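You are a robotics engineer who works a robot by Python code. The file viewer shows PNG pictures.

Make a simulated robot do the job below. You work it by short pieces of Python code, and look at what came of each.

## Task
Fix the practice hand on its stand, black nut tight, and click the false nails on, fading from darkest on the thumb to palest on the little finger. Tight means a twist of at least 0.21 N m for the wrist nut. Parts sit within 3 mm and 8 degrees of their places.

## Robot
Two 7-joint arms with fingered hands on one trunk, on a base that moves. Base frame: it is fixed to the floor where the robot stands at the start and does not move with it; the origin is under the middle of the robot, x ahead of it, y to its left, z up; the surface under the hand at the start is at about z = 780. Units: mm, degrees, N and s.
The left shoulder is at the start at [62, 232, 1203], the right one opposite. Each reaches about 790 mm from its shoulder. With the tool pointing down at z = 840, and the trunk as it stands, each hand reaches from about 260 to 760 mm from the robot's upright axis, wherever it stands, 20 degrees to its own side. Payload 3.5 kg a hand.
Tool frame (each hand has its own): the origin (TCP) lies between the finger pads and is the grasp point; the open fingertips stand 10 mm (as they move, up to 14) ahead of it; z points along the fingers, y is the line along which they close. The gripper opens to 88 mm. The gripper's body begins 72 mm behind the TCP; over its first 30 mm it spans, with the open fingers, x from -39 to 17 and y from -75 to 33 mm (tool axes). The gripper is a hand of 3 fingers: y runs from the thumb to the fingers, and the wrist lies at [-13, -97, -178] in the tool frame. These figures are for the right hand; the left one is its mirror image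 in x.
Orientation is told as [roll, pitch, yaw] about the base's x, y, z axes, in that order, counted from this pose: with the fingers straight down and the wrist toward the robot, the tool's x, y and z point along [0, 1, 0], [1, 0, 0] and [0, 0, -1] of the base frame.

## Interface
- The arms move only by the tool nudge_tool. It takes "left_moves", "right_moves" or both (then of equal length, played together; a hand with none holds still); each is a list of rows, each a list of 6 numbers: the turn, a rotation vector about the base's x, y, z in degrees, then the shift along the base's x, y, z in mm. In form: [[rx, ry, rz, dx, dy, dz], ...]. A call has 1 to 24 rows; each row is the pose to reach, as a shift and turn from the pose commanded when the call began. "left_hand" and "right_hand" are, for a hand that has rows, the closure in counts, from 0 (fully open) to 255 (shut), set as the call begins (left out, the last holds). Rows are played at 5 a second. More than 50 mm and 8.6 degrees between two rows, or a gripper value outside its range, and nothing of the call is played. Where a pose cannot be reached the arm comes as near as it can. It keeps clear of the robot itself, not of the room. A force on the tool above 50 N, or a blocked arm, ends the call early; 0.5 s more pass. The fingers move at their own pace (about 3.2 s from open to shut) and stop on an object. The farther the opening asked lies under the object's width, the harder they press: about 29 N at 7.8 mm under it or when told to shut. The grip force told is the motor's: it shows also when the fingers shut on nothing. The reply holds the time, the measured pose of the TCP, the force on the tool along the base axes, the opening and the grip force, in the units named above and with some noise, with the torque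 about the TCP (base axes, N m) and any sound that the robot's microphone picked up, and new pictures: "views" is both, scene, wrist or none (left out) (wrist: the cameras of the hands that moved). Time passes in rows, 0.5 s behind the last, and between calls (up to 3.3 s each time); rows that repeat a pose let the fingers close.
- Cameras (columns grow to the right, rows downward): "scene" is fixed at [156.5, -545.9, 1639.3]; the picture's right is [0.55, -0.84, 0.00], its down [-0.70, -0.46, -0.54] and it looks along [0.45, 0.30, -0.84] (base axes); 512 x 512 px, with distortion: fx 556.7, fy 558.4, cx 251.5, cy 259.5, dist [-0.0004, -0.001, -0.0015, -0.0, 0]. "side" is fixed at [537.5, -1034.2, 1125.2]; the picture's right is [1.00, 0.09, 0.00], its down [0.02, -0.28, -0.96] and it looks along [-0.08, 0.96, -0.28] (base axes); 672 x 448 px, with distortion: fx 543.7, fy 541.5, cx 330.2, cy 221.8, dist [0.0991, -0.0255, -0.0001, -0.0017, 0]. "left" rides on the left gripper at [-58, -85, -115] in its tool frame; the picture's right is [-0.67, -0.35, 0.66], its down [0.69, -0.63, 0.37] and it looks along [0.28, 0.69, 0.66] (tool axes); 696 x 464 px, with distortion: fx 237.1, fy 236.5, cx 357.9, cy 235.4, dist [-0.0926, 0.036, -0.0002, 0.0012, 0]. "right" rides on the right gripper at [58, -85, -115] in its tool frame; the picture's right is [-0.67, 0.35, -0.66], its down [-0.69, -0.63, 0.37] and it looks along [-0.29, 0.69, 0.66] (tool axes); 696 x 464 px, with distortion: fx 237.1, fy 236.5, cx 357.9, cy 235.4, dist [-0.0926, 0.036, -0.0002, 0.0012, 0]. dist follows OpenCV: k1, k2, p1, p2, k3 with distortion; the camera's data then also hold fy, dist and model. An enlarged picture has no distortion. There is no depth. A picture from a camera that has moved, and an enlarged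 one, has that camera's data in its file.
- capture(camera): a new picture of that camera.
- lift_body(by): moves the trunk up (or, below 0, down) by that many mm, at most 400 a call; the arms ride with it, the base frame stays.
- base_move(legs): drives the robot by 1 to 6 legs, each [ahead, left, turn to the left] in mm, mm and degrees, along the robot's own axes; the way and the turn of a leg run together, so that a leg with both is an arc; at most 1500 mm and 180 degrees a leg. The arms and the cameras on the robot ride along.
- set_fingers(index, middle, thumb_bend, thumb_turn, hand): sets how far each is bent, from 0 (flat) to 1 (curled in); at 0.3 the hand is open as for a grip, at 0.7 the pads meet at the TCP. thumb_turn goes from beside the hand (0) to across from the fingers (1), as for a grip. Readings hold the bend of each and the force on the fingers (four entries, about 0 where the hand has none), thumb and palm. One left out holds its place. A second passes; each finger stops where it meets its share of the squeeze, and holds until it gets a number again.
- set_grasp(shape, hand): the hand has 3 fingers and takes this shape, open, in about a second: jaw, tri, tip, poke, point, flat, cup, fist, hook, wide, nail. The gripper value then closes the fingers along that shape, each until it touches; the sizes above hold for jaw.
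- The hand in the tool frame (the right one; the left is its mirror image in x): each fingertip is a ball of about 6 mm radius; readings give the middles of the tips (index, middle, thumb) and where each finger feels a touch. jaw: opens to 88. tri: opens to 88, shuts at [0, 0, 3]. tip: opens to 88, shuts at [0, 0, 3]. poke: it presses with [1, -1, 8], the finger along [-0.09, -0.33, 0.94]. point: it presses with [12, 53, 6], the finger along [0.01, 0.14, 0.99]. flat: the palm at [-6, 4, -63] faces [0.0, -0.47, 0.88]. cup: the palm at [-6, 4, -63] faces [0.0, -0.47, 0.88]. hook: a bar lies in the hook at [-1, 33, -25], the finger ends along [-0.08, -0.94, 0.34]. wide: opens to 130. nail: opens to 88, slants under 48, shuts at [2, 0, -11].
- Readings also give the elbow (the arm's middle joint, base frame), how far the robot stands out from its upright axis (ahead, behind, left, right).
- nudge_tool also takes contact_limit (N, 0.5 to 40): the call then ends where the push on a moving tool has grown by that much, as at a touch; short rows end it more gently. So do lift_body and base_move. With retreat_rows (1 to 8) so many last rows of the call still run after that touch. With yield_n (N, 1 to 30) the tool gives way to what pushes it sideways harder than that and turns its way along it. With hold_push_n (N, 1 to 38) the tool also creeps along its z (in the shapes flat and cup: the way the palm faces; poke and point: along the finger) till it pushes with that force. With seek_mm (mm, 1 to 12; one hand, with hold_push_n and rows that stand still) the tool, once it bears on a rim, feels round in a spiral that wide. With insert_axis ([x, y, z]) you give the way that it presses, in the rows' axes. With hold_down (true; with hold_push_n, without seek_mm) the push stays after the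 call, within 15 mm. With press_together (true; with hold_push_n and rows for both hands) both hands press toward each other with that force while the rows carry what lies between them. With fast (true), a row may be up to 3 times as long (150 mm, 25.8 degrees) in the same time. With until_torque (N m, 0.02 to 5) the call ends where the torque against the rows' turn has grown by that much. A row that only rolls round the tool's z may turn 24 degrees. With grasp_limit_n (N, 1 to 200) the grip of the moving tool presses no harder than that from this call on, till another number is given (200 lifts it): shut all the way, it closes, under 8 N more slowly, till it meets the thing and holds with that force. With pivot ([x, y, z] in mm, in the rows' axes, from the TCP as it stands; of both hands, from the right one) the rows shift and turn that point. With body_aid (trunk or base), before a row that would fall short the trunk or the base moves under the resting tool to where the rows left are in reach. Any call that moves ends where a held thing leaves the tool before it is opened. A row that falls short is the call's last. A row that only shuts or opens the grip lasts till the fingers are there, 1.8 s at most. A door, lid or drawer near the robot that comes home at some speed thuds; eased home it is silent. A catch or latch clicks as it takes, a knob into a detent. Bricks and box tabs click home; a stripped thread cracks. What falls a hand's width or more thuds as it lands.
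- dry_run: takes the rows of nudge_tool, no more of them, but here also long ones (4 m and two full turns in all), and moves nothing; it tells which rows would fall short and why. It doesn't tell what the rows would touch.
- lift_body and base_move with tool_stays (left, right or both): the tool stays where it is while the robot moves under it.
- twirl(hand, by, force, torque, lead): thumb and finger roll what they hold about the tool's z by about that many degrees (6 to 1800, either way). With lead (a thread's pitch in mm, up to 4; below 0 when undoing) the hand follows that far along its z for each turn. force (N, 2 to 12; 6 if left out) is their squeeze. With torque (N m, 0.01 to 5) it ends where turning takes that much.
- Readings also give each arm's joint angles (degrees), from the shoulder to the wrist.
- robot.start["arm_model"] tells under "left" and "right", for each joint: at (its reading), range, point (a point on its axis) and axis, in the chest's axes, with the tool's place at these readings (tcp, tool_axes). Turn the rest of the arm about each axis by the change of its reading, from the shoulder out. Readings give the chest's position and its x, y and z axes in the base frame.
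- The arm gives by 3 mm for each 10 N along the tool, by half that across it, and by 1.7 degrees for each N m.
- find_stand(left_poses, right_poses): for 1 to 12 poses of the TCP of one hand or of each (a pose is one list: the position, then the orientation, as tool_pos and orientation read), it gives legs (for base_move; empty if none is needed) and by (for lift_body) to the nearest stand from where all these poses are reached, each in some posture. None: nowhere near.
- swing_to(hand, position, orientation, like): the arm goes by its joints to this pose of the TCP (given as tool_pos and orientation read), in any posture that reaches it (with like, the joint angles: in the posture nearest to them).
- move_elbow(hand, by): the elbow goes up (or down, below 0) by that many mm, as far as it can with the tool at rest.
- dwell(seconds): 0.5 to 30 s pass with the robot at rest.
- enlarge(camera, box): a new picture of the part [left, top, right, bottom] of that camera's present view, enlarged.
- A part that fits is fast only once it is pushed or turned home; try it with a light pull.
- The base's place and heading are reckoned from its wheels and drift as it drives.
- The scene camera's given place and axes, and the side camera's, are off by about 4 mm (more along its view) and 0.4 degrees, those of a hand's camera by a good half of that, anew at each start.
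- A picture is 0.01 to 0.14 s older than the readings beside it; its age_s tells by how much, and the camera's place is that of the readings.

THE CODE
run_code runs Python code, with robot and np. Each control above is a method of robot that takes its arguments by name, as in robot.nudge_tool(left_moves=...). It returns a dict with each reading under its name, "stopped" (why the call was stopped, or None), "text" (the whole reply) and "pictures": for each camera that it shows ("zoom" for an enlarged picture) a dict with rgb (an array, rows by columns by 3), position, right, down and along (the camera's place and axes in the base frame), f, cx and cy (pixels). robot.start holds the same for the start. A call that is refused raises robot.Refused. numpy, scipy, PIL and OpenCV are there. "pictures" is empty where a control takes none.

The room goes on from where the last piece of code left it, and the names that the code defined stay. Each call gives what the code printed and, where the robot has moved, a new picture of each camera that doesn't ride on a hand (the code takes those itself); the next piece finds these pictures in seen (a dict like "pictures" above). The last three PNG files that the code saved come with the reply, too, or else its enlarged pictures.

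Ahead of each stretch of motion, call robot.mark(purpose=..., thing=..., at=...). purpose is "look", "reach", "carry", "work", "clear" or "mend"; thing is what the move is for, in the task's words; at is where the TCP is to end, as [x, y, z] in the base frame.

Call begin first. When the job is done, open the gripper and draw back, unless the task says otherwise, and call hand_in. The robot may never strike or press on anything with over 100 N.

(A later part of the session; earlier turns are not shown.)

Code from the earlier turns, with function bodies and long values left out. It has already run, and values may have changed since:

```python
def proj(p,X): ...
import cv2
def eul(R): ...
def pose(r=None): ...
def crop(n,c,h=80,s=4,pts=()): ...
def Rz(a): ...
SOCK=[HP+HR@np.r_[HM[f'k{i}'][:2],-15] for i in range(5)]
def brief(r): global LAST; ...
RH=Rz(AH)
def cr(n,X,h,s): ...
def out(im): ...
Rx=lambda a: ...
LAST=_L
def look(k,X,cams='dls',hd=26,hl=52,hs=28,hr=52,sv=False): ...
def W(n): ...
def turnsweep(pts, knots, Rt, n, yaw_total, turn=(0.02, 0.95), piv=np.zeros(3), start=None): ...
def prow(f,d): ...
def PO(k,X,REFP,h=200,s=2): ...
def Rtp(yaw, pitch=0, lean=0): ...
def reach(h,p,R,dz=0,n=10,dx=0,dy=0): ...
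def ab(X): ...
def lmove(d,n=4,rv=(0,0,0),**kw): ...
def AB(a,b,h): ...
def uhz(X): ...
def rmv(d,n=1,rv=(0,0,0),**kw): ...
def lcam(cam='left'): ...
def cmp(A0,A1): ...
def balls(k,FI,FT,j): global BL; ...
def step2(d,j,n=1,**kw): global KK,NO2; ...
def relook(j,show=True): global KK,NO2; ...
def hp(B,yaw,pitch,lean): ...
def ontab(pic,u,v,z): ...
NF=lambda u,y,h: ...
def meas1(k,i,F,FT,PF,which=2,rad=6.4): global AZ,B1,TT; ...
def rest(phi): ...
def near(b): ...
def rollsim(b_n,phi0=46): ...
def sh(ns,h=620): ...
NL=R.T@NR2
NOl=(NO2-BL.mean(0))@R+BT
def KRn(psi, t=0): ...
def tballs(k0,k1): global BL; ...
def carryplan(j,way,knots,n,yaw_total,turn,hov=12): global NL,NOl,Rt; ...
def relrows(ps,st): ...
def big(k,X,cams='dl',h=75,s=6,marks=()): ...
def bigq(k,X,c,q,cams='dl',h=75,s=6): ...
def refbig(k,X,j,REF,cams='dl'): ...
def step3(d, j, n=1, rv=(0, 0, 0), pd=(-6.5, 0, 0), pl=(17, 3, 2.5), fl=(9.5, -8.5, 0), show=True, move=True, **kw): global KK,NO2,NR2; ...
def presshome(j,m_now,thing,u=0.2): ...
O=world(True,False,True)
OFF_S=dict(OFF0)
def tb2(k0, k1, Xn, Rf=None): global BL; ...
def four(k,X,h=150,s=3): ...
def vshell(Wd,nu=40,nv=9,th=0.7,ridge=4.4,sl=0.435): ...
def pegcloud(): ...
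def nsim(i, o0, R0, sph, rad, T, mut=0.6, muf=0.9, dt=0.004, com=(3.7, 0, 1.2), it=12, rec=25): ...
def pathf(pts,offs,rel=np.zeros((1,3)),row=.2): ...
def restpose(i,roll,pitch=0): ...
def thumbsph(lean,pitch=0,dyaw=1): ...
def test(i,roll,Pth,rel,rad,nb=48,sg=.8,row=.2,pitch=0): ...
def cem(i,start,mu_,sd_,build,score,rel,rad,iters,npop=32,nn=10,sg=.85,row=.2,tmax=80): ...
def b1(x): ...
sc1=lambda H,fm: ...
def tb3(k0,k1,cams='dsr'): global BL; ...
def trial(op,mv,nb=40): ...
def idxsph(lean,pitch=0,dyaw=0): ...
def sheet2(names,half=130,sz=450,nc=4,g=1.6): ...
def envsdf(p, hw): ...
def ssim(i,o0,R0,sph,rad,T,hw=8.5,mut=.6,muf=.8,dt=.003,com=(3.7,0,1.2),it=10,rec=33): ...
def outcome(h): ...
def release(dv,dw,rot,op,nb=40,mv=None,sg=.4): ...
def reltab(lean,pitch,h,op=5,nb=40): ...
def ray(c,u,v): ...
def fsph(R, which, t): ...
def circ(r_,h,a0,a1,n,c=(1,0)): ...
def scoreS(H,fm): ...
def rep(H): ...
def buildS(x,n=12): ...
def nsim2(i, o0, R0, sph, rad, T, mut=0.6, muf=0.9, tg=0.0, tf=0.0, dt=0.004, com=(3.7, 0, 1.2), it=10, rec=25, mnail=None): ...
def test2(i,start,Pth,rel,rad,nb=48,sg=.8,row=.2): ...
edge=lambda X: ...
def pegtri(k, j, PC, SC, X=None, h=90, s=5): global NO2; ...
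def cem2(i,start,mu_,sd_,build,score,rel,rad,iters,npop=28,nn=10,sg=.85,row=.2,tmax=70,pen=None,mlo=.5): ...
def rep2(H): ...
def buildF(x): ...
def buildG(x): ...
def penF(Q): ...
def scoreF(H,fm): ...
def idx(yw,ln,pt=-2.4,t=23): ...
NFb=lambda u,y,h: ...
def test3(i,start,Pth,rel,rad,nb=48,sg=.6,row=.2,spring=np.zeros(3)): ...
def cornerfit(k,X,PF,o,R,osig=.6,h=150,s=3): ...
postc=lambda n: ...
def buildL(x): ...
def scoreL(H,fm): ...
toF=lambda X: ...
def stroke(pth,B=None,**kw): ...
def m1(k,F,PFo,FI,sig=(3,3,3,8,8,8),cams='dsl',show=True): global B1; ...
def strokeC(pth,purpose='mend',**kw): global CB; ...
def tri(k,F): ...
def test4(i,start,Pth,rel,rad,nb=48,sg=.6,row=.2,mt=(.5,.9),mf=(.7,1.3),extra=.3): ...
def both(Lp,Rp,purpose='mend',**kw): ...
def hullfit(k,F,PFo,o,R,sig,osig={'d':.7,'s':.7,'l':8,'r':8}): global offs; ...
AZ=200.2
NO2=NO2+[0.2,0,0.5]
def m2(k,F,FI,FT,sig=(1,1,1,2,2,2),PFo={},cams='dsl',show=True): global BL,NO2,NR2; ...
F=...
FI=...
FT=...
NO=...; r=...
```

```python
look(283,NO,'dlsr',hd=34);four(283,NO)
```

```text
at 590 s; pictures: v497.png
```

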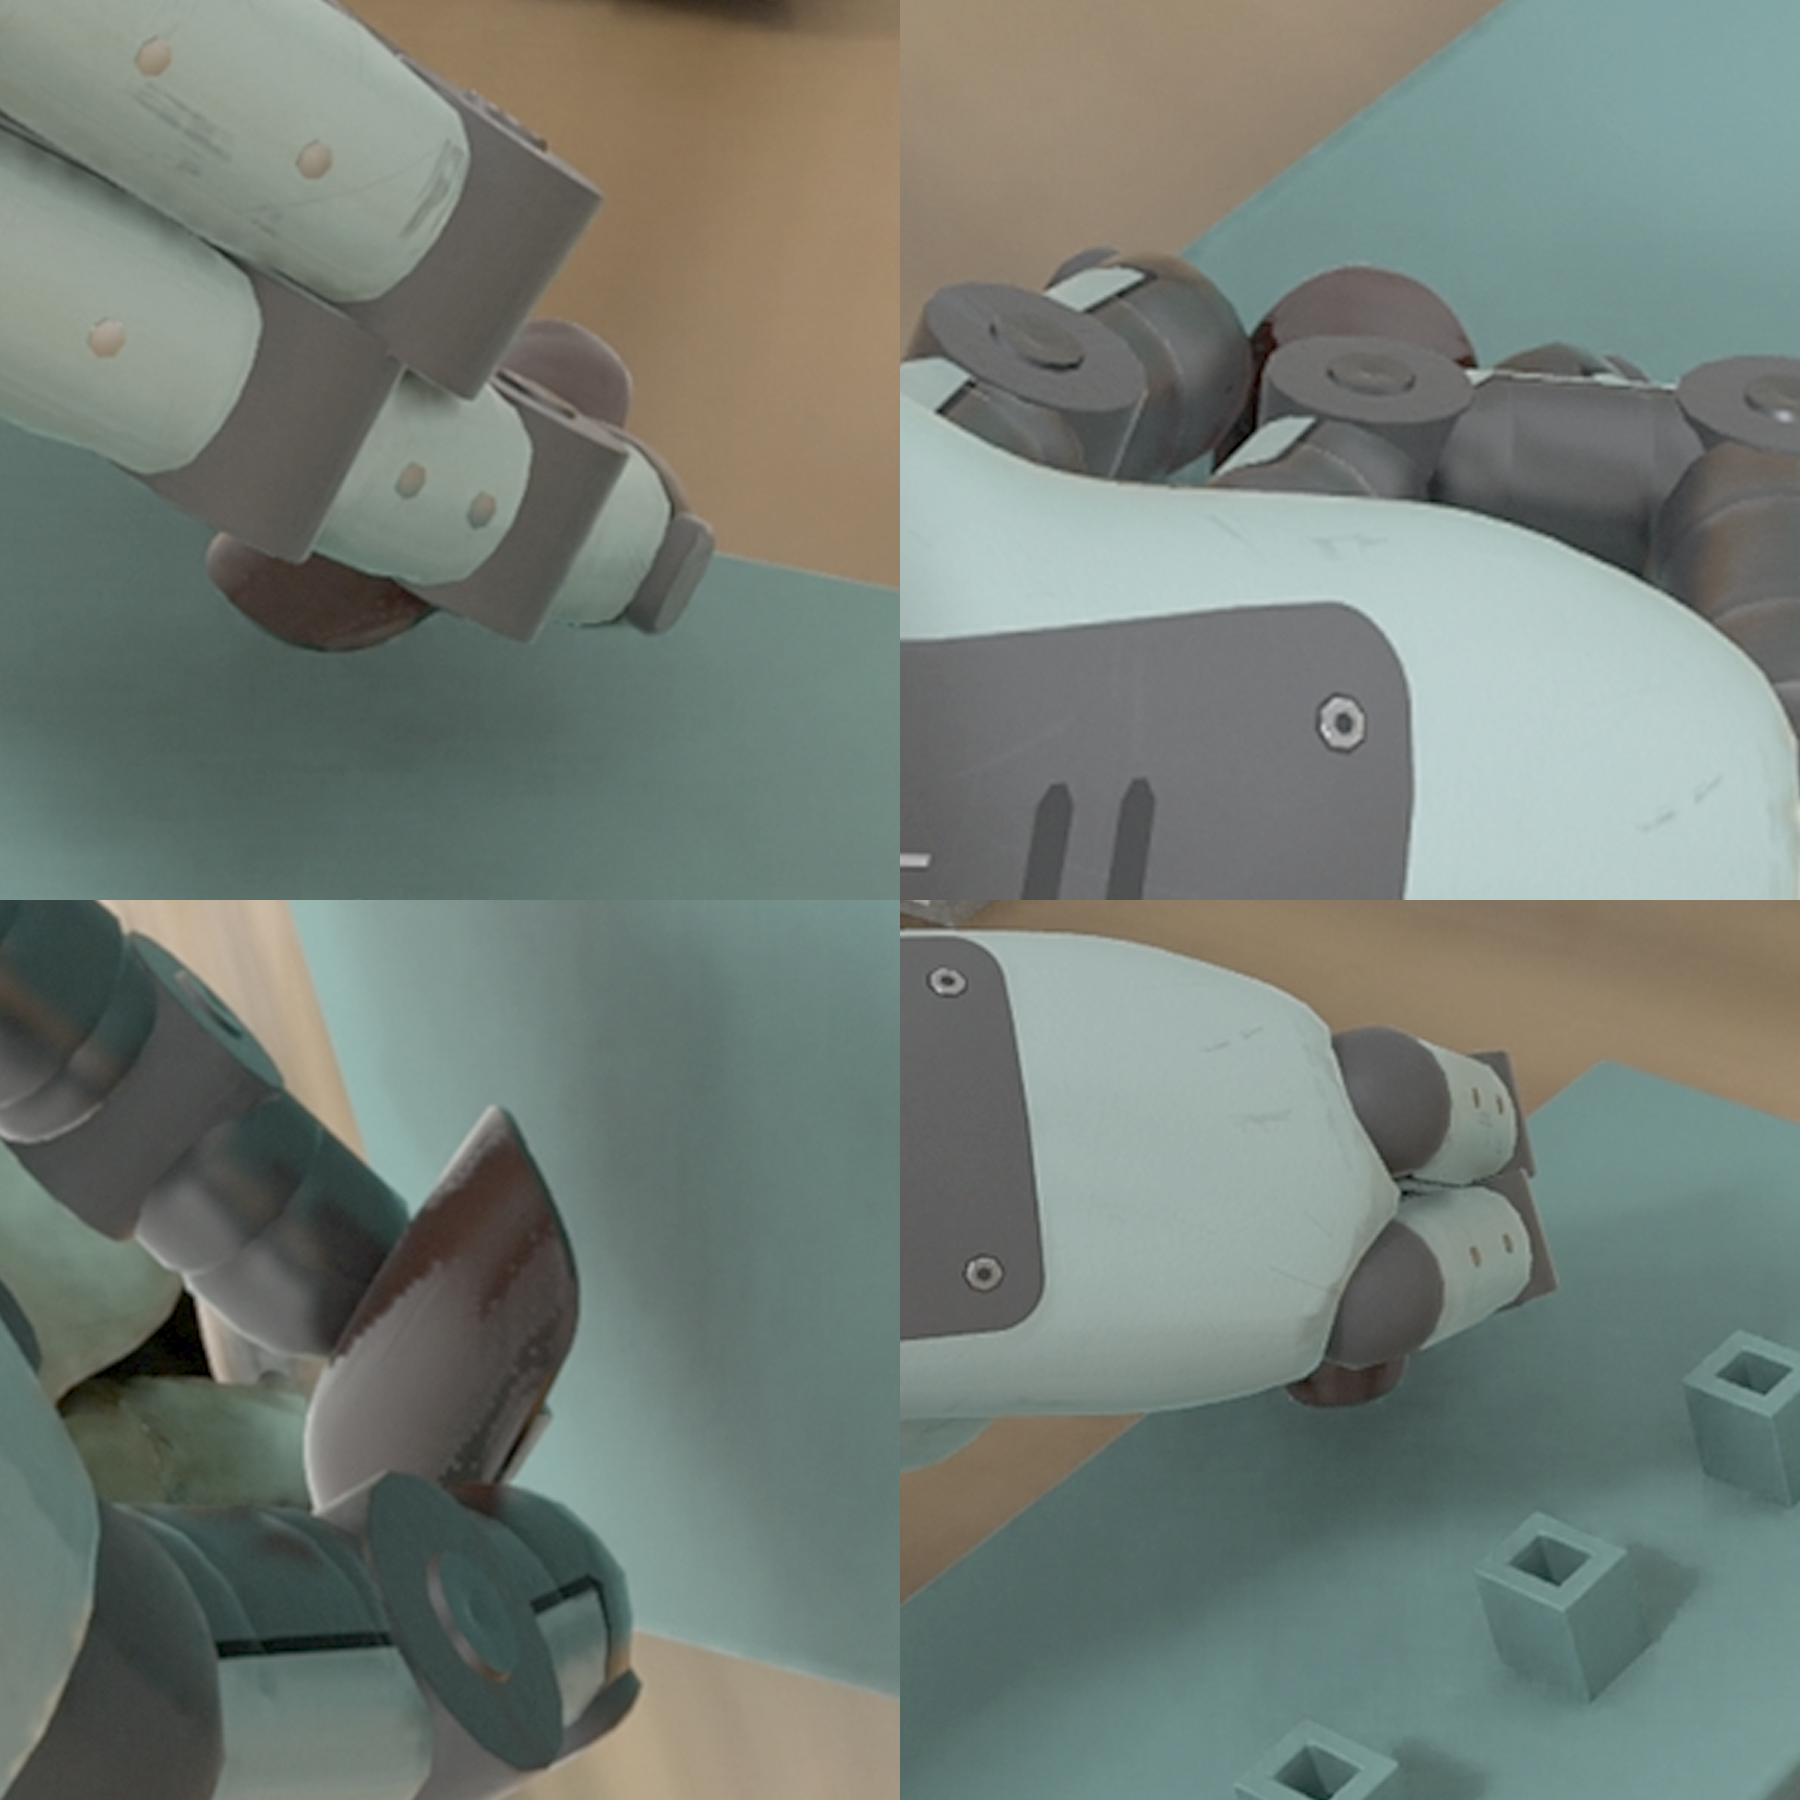

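```python
NO=NFb(4,0,8)
F={'d':[(565,330),(608,349),(634,392),(628,432),(211,574),(245,622),(330,654),(395,638)],
's':[(1345,264),(1287,282),(1243,328),(1207,440),(1410,283),(1457,338)],
'l':[(522,1133),(566,1186),(599,1265),(612,1335),(592,1410),(540,1502),(355,1545),(339,1480),(355,1402),(420,1275),(476,1192)]}
FI={'l':[(437,1226),(360,1382),(303,1372),(278,1358)],'d':[(636,450),(671,477),(693,516)],'s':[(1553,343),(1515,354),(1595,355)]}
FT={'l':[(500,1520),(545,1516),(598,1534),(650,1581),(674,1642),(675,1688)],'s':[(1148,257),(1198,282),(1229,327),(1236,372),(1219,422),(1180,458)]}
m2(281,F,FI,FT,sig=(1.5,1.5,1,5,5,5),show=False)
NO=NFb(4,0,14);NO2=NO2+[0,0,7]
F={'d':[(550,320),(605,342),(632,385),(627,418),(206,562),(245,615),(330,652),(400,632)],
's':[(1365,265),(1305,283),(1260,325),(1215,455),(1425,283),(1469,335)],
'l':[(498,1104),(535,1160),(566,1235),(580,1300),(565,1365),(505,1468),(313,1503),(305,1445),(322,1372),(385,1258),(450,1163)]}
FI={'l':[(402,1200),(325,1356),(268,1346),(243,1332)],'d':[(630,428),(665,455),(687,494)],'s':[(1555,342),(1517,353),(1597,354)]}
FT={'l':[(457,1486),(502,1482),(555,1500),(607,1547),(631,1608),(632,1655)],'s':[(1163,255),(1213,280),(1244,325),(1251,370),(1234,420),(1195,456)]}
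m2(283,F,FI,FT,sig=(1.5,1.5,1.5,5,5,5),PFo={'l':[(551,1418),(510,1480)]})
```

```text
cost 9.6 {'d281_n': array([1.9, 0.7]), 's281_n': array([2.6, 0.8]), 'l281_n': array([-14.5,  14.2])}
nail [ 0.01 -1.06  5.79] [-0.16 28.08  2.29] (np.float64(5.72), np.float64(9.45)) (np.float64(6.46), np.float64(0.2))
balls rel (level frame) [[ -9.58   9.1   12.8 ]
 [  0.4  -13.22   7.44]]
in nail [[-11.13   9.47   1.32]
 [ -0.59 -13.23   0.81]] 
read [[ -5.94  13.52  10.69]
 [ -5.38 -11.02   9.86]] 
in tool [[  2.49   7.85  15.59]
 [ -7.64 -14.45  10.42]]
cost 14.7 {'d283_n': array([1.9, 0.7]), 's283_n': array([2.7, 0.7]), 'l283_n': array([-17.3,   9.3])}
nail [ 0.64 -0.56 12.96] [-2.33 28.86  3.22] (np.float64(5.74), np.float64(0.67)) (np.float64(6.47), np.float64(0.4))
balls rel (level frame) [[  0.04  12.55   8.16]
 [  0.44 -12.92   7.67]]
in nail [[ -0.19  12.44   2.39]
 [ -0.86 -12.96   0.43]] 
read [[ -3.    12.91   4.61]
 [ -2.79 -11.56   2.66]] 
in tool [[ -2.23  12.11   6.29]
 [ -2.41 -13.34   5.2 ]]
at 590 s; pictures: v498.png
```

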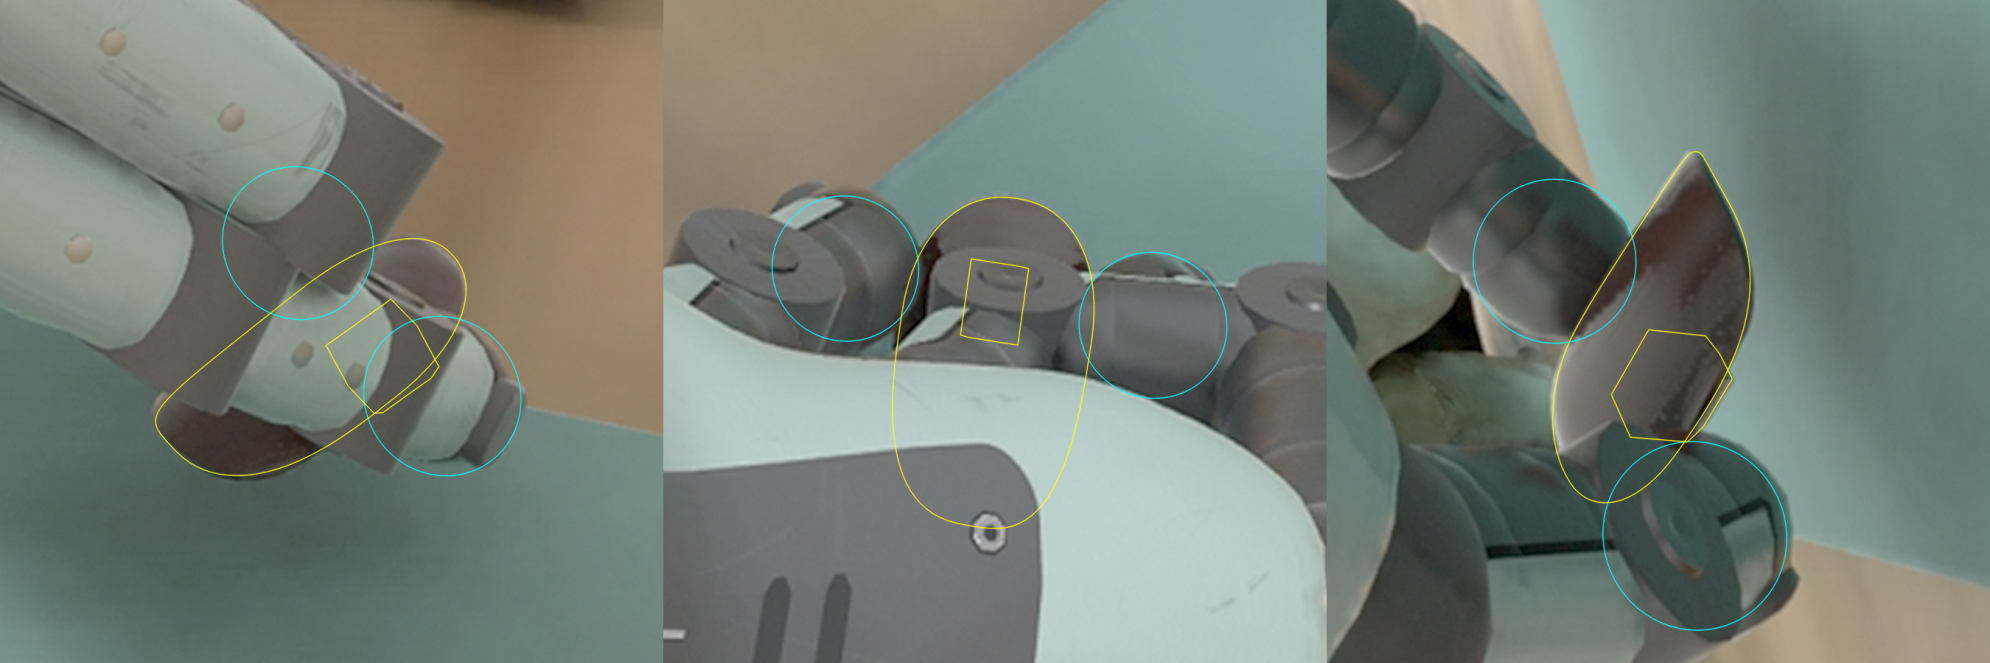

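```python
r=robot.dwell(seconds=1.0);brief(r)
look(284,NO,'dlsr',hd=34)
out(np.vstack([np.hstack([cr(f'{c}{k}_n',NO,110,4) for k in(283,284)]) for c in 'dl']))
```

```text
t: 590.6 | tool_pos: [604.0, -460.0, 804.9] | orientation: [49.9, -2.3, -70.9] | wrist_force: [-0.4, 0.6, 0.6] | mean force: [0.04, 0.13, -0.07] | ft_torque: [-0.02, 0.03, -0.02] | finger_gap: 13.2 | gripper_force: 1.7 | finger forces: [1.0, 0.0, 0.1, 0.0, 1.2, 0.0] | fingertips: [[0.8, 12.7, 2.8], [6.6, -4.2, -41.6], [-0.2, -11.8, 1.5]] | touch: [[-0.7, 9.2, 4.7], -, [-1.2, -6.5, 2.9]] | joint angles: [36.9, 5.4, -45.1, 66.3, -10.6, -49.1, 13.6]
at 591 s; pictures: scene, side, v499.png
```

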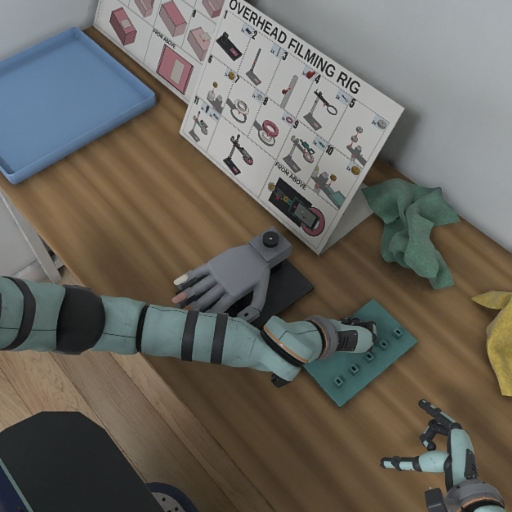

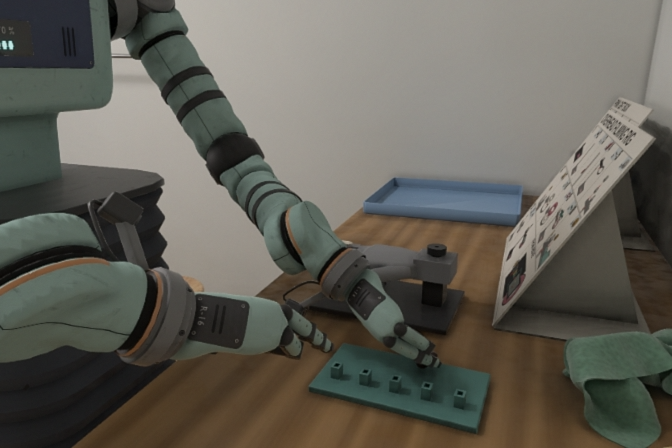

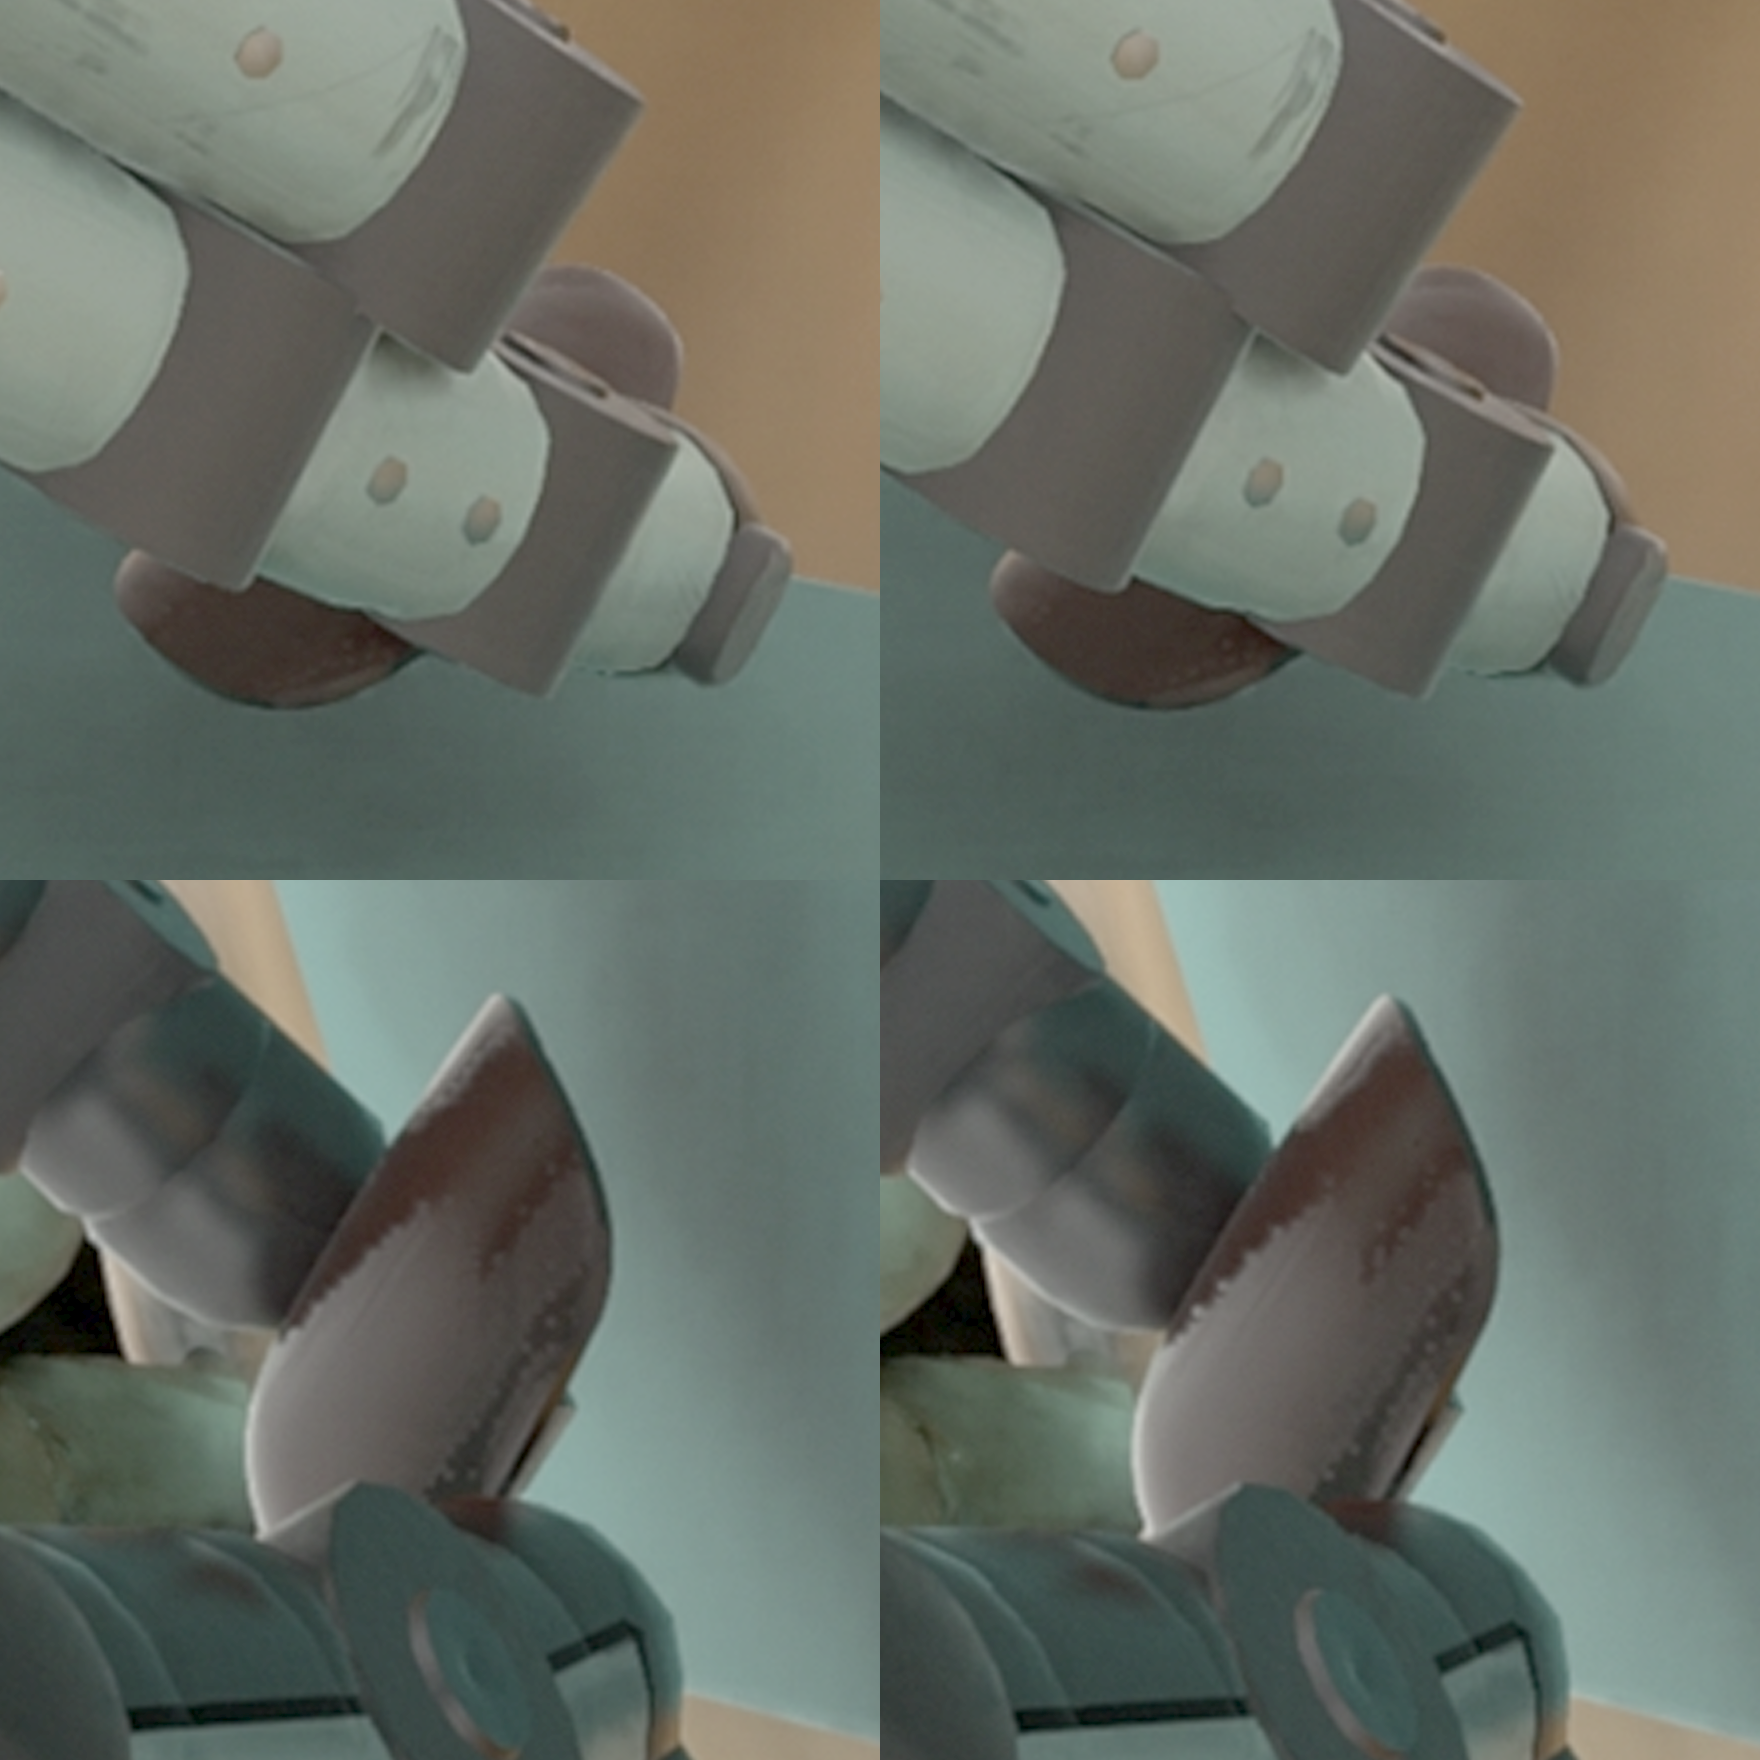

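```python
def patchshift(k0,k1,c,pts,X,h=110,s=4,w=40):
    A=cv2.cvtColor(cr(f'{c}{k0}_n',X,h,s),cv2.COLOR_RGB2GRAY).astype(np.float32);B=cv2.cvtColor(cr(f'{c}{k1}_n',X,h,s),cv2.COLOR_RGB2GRAY).astype(np.float32);res={}
    A=cv2.GaussianBlur(A,(0,0),2);B=cv2.GaussianBlur(B,(0,0),2)
    for n,(x,y) in pts.items():
        m=cv2.matchTemplate(B[y-w-20:y+w+20,x-w-20:x+w+20],A[y-w:y+w,x-w:x+w],cv2.TM_CCOEFF_NORMED);_,v,_,(i,j)=cv2.minMaxLoc(m)
        dx=(m[j,i-1]-m[j,i+1])/(2*(m[j,i-1]-2*m[j,i]+m[j,i+1]));dy=(m[j-1,i]-m[j+1,i])/(2*(m[j-1,i]-2*m[j,i]+m[j+1,i]));res[n]=(round(float(i+dx-20),1),round(float(j+dy-20),1),round(v,3))
    return res
print(patchshift(283,284,'l',{'tip':(503,130),'peg':(562,535),'idx':(110,335),'th':(440,730),'dome':(255,560),'rim':(605,380)},NO))
print(patchshift(283,284,'d',{'tip':(140,610),'low':(280,700),'rear':(650,305),'idx':(480,520)},NO))
```

```text
{'tip': (7.3, 2.0, 0.997), 'peg': (6.9, 2.0, 0.997), 'idx': (4.2, -1.2, 0.975), 'th': (6.0, -3.3, 0.953), 'dome': (6.9, 3.3, 0.993), 'rim': (7.2, -0.1, 0.996)}
{'tip': (-4.9, -0.2, 0.995), 'low': (-3.2, 1.0, 0.995), 'rear': (-5.1, 0.2, 0.997), 'idx': (-3.7, 1.0, 0.994)}
at 591 s; pictures: none, as the robot has not moved
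```

```python
O.pop('brown',None)
ps,rows=carryplan(0,[lambda o:o+[-8,4,30],lambda o:SOCK[0]+[22,-45,26]],[0,.22,.72,1],14,-41.5,(.03,.8),hov=13.5)
```

```text
target ori [  21.16   -6.43 -110.89]
[ 607. -459.  809.] [(16.5, 'tnail', 'tray'), (18.1, 't0', 'tray')] nail (np.float64(17.2), 'tray')
[ 605. -458.  818.] [(25.3, 'tnail', 'tray'), (27.0, 't0', 'tray')] nail (np.float64(26.2), 'tray')
[ 602. -456.  827.] [(33.9, 'tnail', 'tray'), (35.8, 't0', 'tray')] nail (np.float64(35.1), 'tray')
[ 597. -453.  835.] [(41.7, 'tnail', 'tray'), (43.7, 't0', 'tray')] nail (np.float64(43.1), 'tray')
[ 587. -443.  843.] [(50.6, 'tnail', 'tray'), (52.3, 't0', 'tray')] nail (np.float64(51.6), 'tray')
[ 573. -427.  852.] [(56.7, 'cam', 'cap0'), (56.9, 'cam', 'f0')] nail (np.float64(60.3), 'tray')
[ 556. -408.  860.] [(47.0, 'tj', 'f0'), (47.9, 't1', 'f0')] nail (np.float64(63.7), 'f0')
[ 540. -387.  866.] [(34.5, 'tnail', 'f0'), (36.0, 't0', 'f0')] nail (np.float64(48.3), 'f0')
[ 526. -368.  869.] [(25.1, 'tnail', 'f0'), (27.4, 't0', 'f0')] nail (np.float64(38.9), 'f0')
[ 517. -353.  870.] [(18.6, 'tnail', 'f0'), (21.8, 't0', 'f0')] nail (np.float64(30.7), 'f0')
[ 510. -340.  869.] [(15.4, 'tnail', 'f0'), (18.2, 't0', 'f0')] nail (np.float64(23.1), 'f0')
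[ 504. -329.  866.] [(12.6, 'tnail', 'f0'), (15.3, 't0', 'f0')] nail (np.float64(16.5), 'f0')
[ 500. -320.  862.] [(8.5, 'tnail', 'phand'), (8.9, 'tnail', 'f0')] nail (np.float64(11.9), 'f0')
[ 497. -312.  858.] [(1.4, 'tnail', 'phand'), (1.9, 't0', 'phand')] nail (np.float64(7.5), 'f0')
err 0 minmg 30 endmg 40 zw 935 q [ 43.  57. -61. 104.  99. -39. -55.] elb [ 363.   63. 1099.] wr [ 488. -183. 1022.]
5.444607406040529
every row is in reach
at 591 s; pictures: scene, side
```

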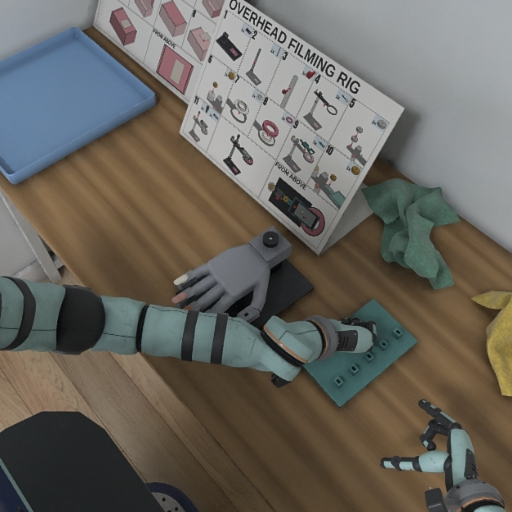

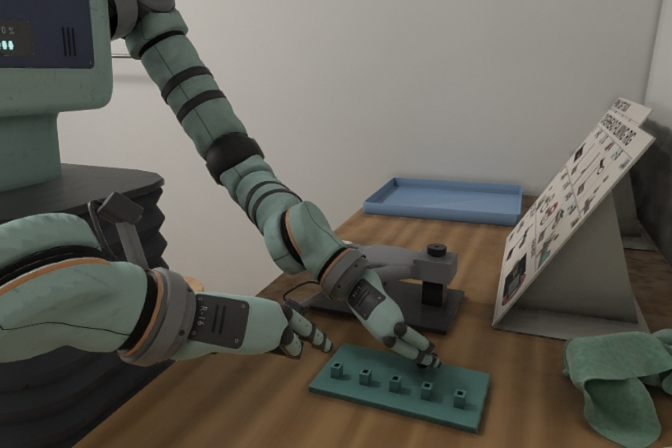

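```python
XS=SOCK[0]+RH@[-5,-8,0]
look(285,XS,'ds',hd=45,hs=40)
ims=[]
for c in 'ds':
    n=f'{c}285_n';cc=proj(W(n),XS)[0].round();h,s=220,2;im=crop(n,cc,h,s).copy();tr=lambda q:((q-cc+h)*s*16).astype(np.int32)
    cv2.polylines(im,[tr(proj(W(n),SOCK[0]+np.array([[3.6,2.5,0],[3.6,-2.5,0],[-3.6,-2.5,0],[-3.6,2.5,0]])@RH.T))],True,(255,255,0),1,cv2.LINE_AA,4)
    for v in(-17,17): cv2.polylines(im,[tr(proj(W(n),SOCK[0]+np.array([[8*np.cos(a),v+8*np.sin(a),0] for a in np.linspace(0,6.28,30)])@RH.T))],True,(0,255,255),1,cv2.LINE_AA,4)
    ims.append(im)
out(np.hstack(ims));print(OFF_S)
```

```text
{'d': (-0.6, 1.2), 's': (0, 1.5), 'l': (0, 15), 'r': (-11, -36)}
at 591 s; pictures: v500.png
```

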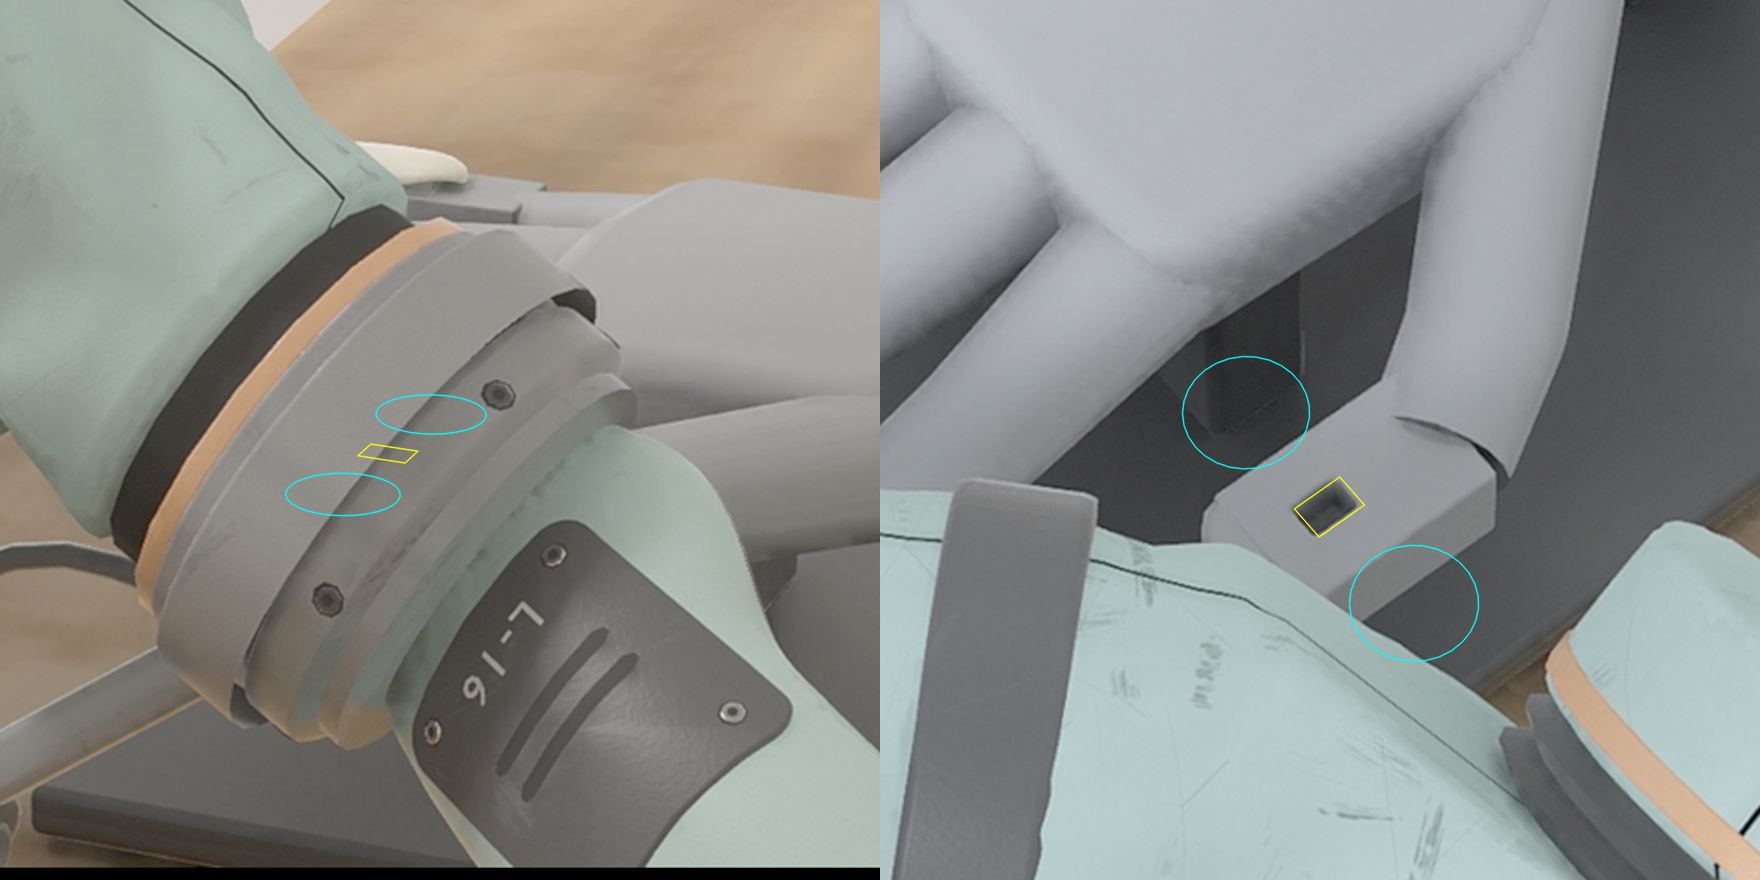

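```python
p,R=pose(LAST);Rt=RH@Rx(-3)@NL.T;print(eul(Rt))
o0=p+R@NOl;ps=turnsweep([o0+[-8,4,30],SOCK[0]+[22,-45,26],SOCK[0]+[0,0,13.5]],[0,.22,.72,1],Rt,15,-41.5,turn=(.03,.8),piv=NOl,start=(p,R))
robot.mark(purpose='carry',thing='brown false nail',at=(SOCK[0]+[0,0,8]).round().tolist())
r=robot.nudge_tool(left_moves=relrows(ps,(p,R)));brief(r);print(r['chest position'])
OFF0=dict(OFF_S);NO=SOCK[0]+RH@[3,0,7];p,R=pose();NO2=p+R@NOl;NR2=R@NL
look(286,NO,'dlsr',hd=24,hs=28,hl=60);four(286,NO);XB=SOCK[0]+RH@[0,0,5];big(286,XB,'dl',75,6)
```

```text
[  21.02   -3.43 -110.87]
t: 591.8 | tool_pos: [591.5, -451.5, 839.1] | orientation: [41.2, -2.5, -82.7] | wrist_force: [-0.6, 0.9, -0.3] | ft_torque: [-0.02, -0.03, 0.05] | finger_gap: 11.0 | gripper_force: 0.1 | finger forces: [0.1, 0.1, 0.0, 0.0, 0.0, 0.1] | fingertips: [[0.0, 10.8, 3.1], [8.0, -3.8, -41.1], [0.2, -10.3, 2.0]] | joint angles: [40.2, 18.0, -48.4, 80.2, 21.7, -49.3, -3.1] | stopped in row 5 (left hand): the held thing left the tool; the commanded pose is now the measured one
[30.4, -320.6, 1223.0]
at 592 s; pictures: scene, side, v501.png, v502.png
```

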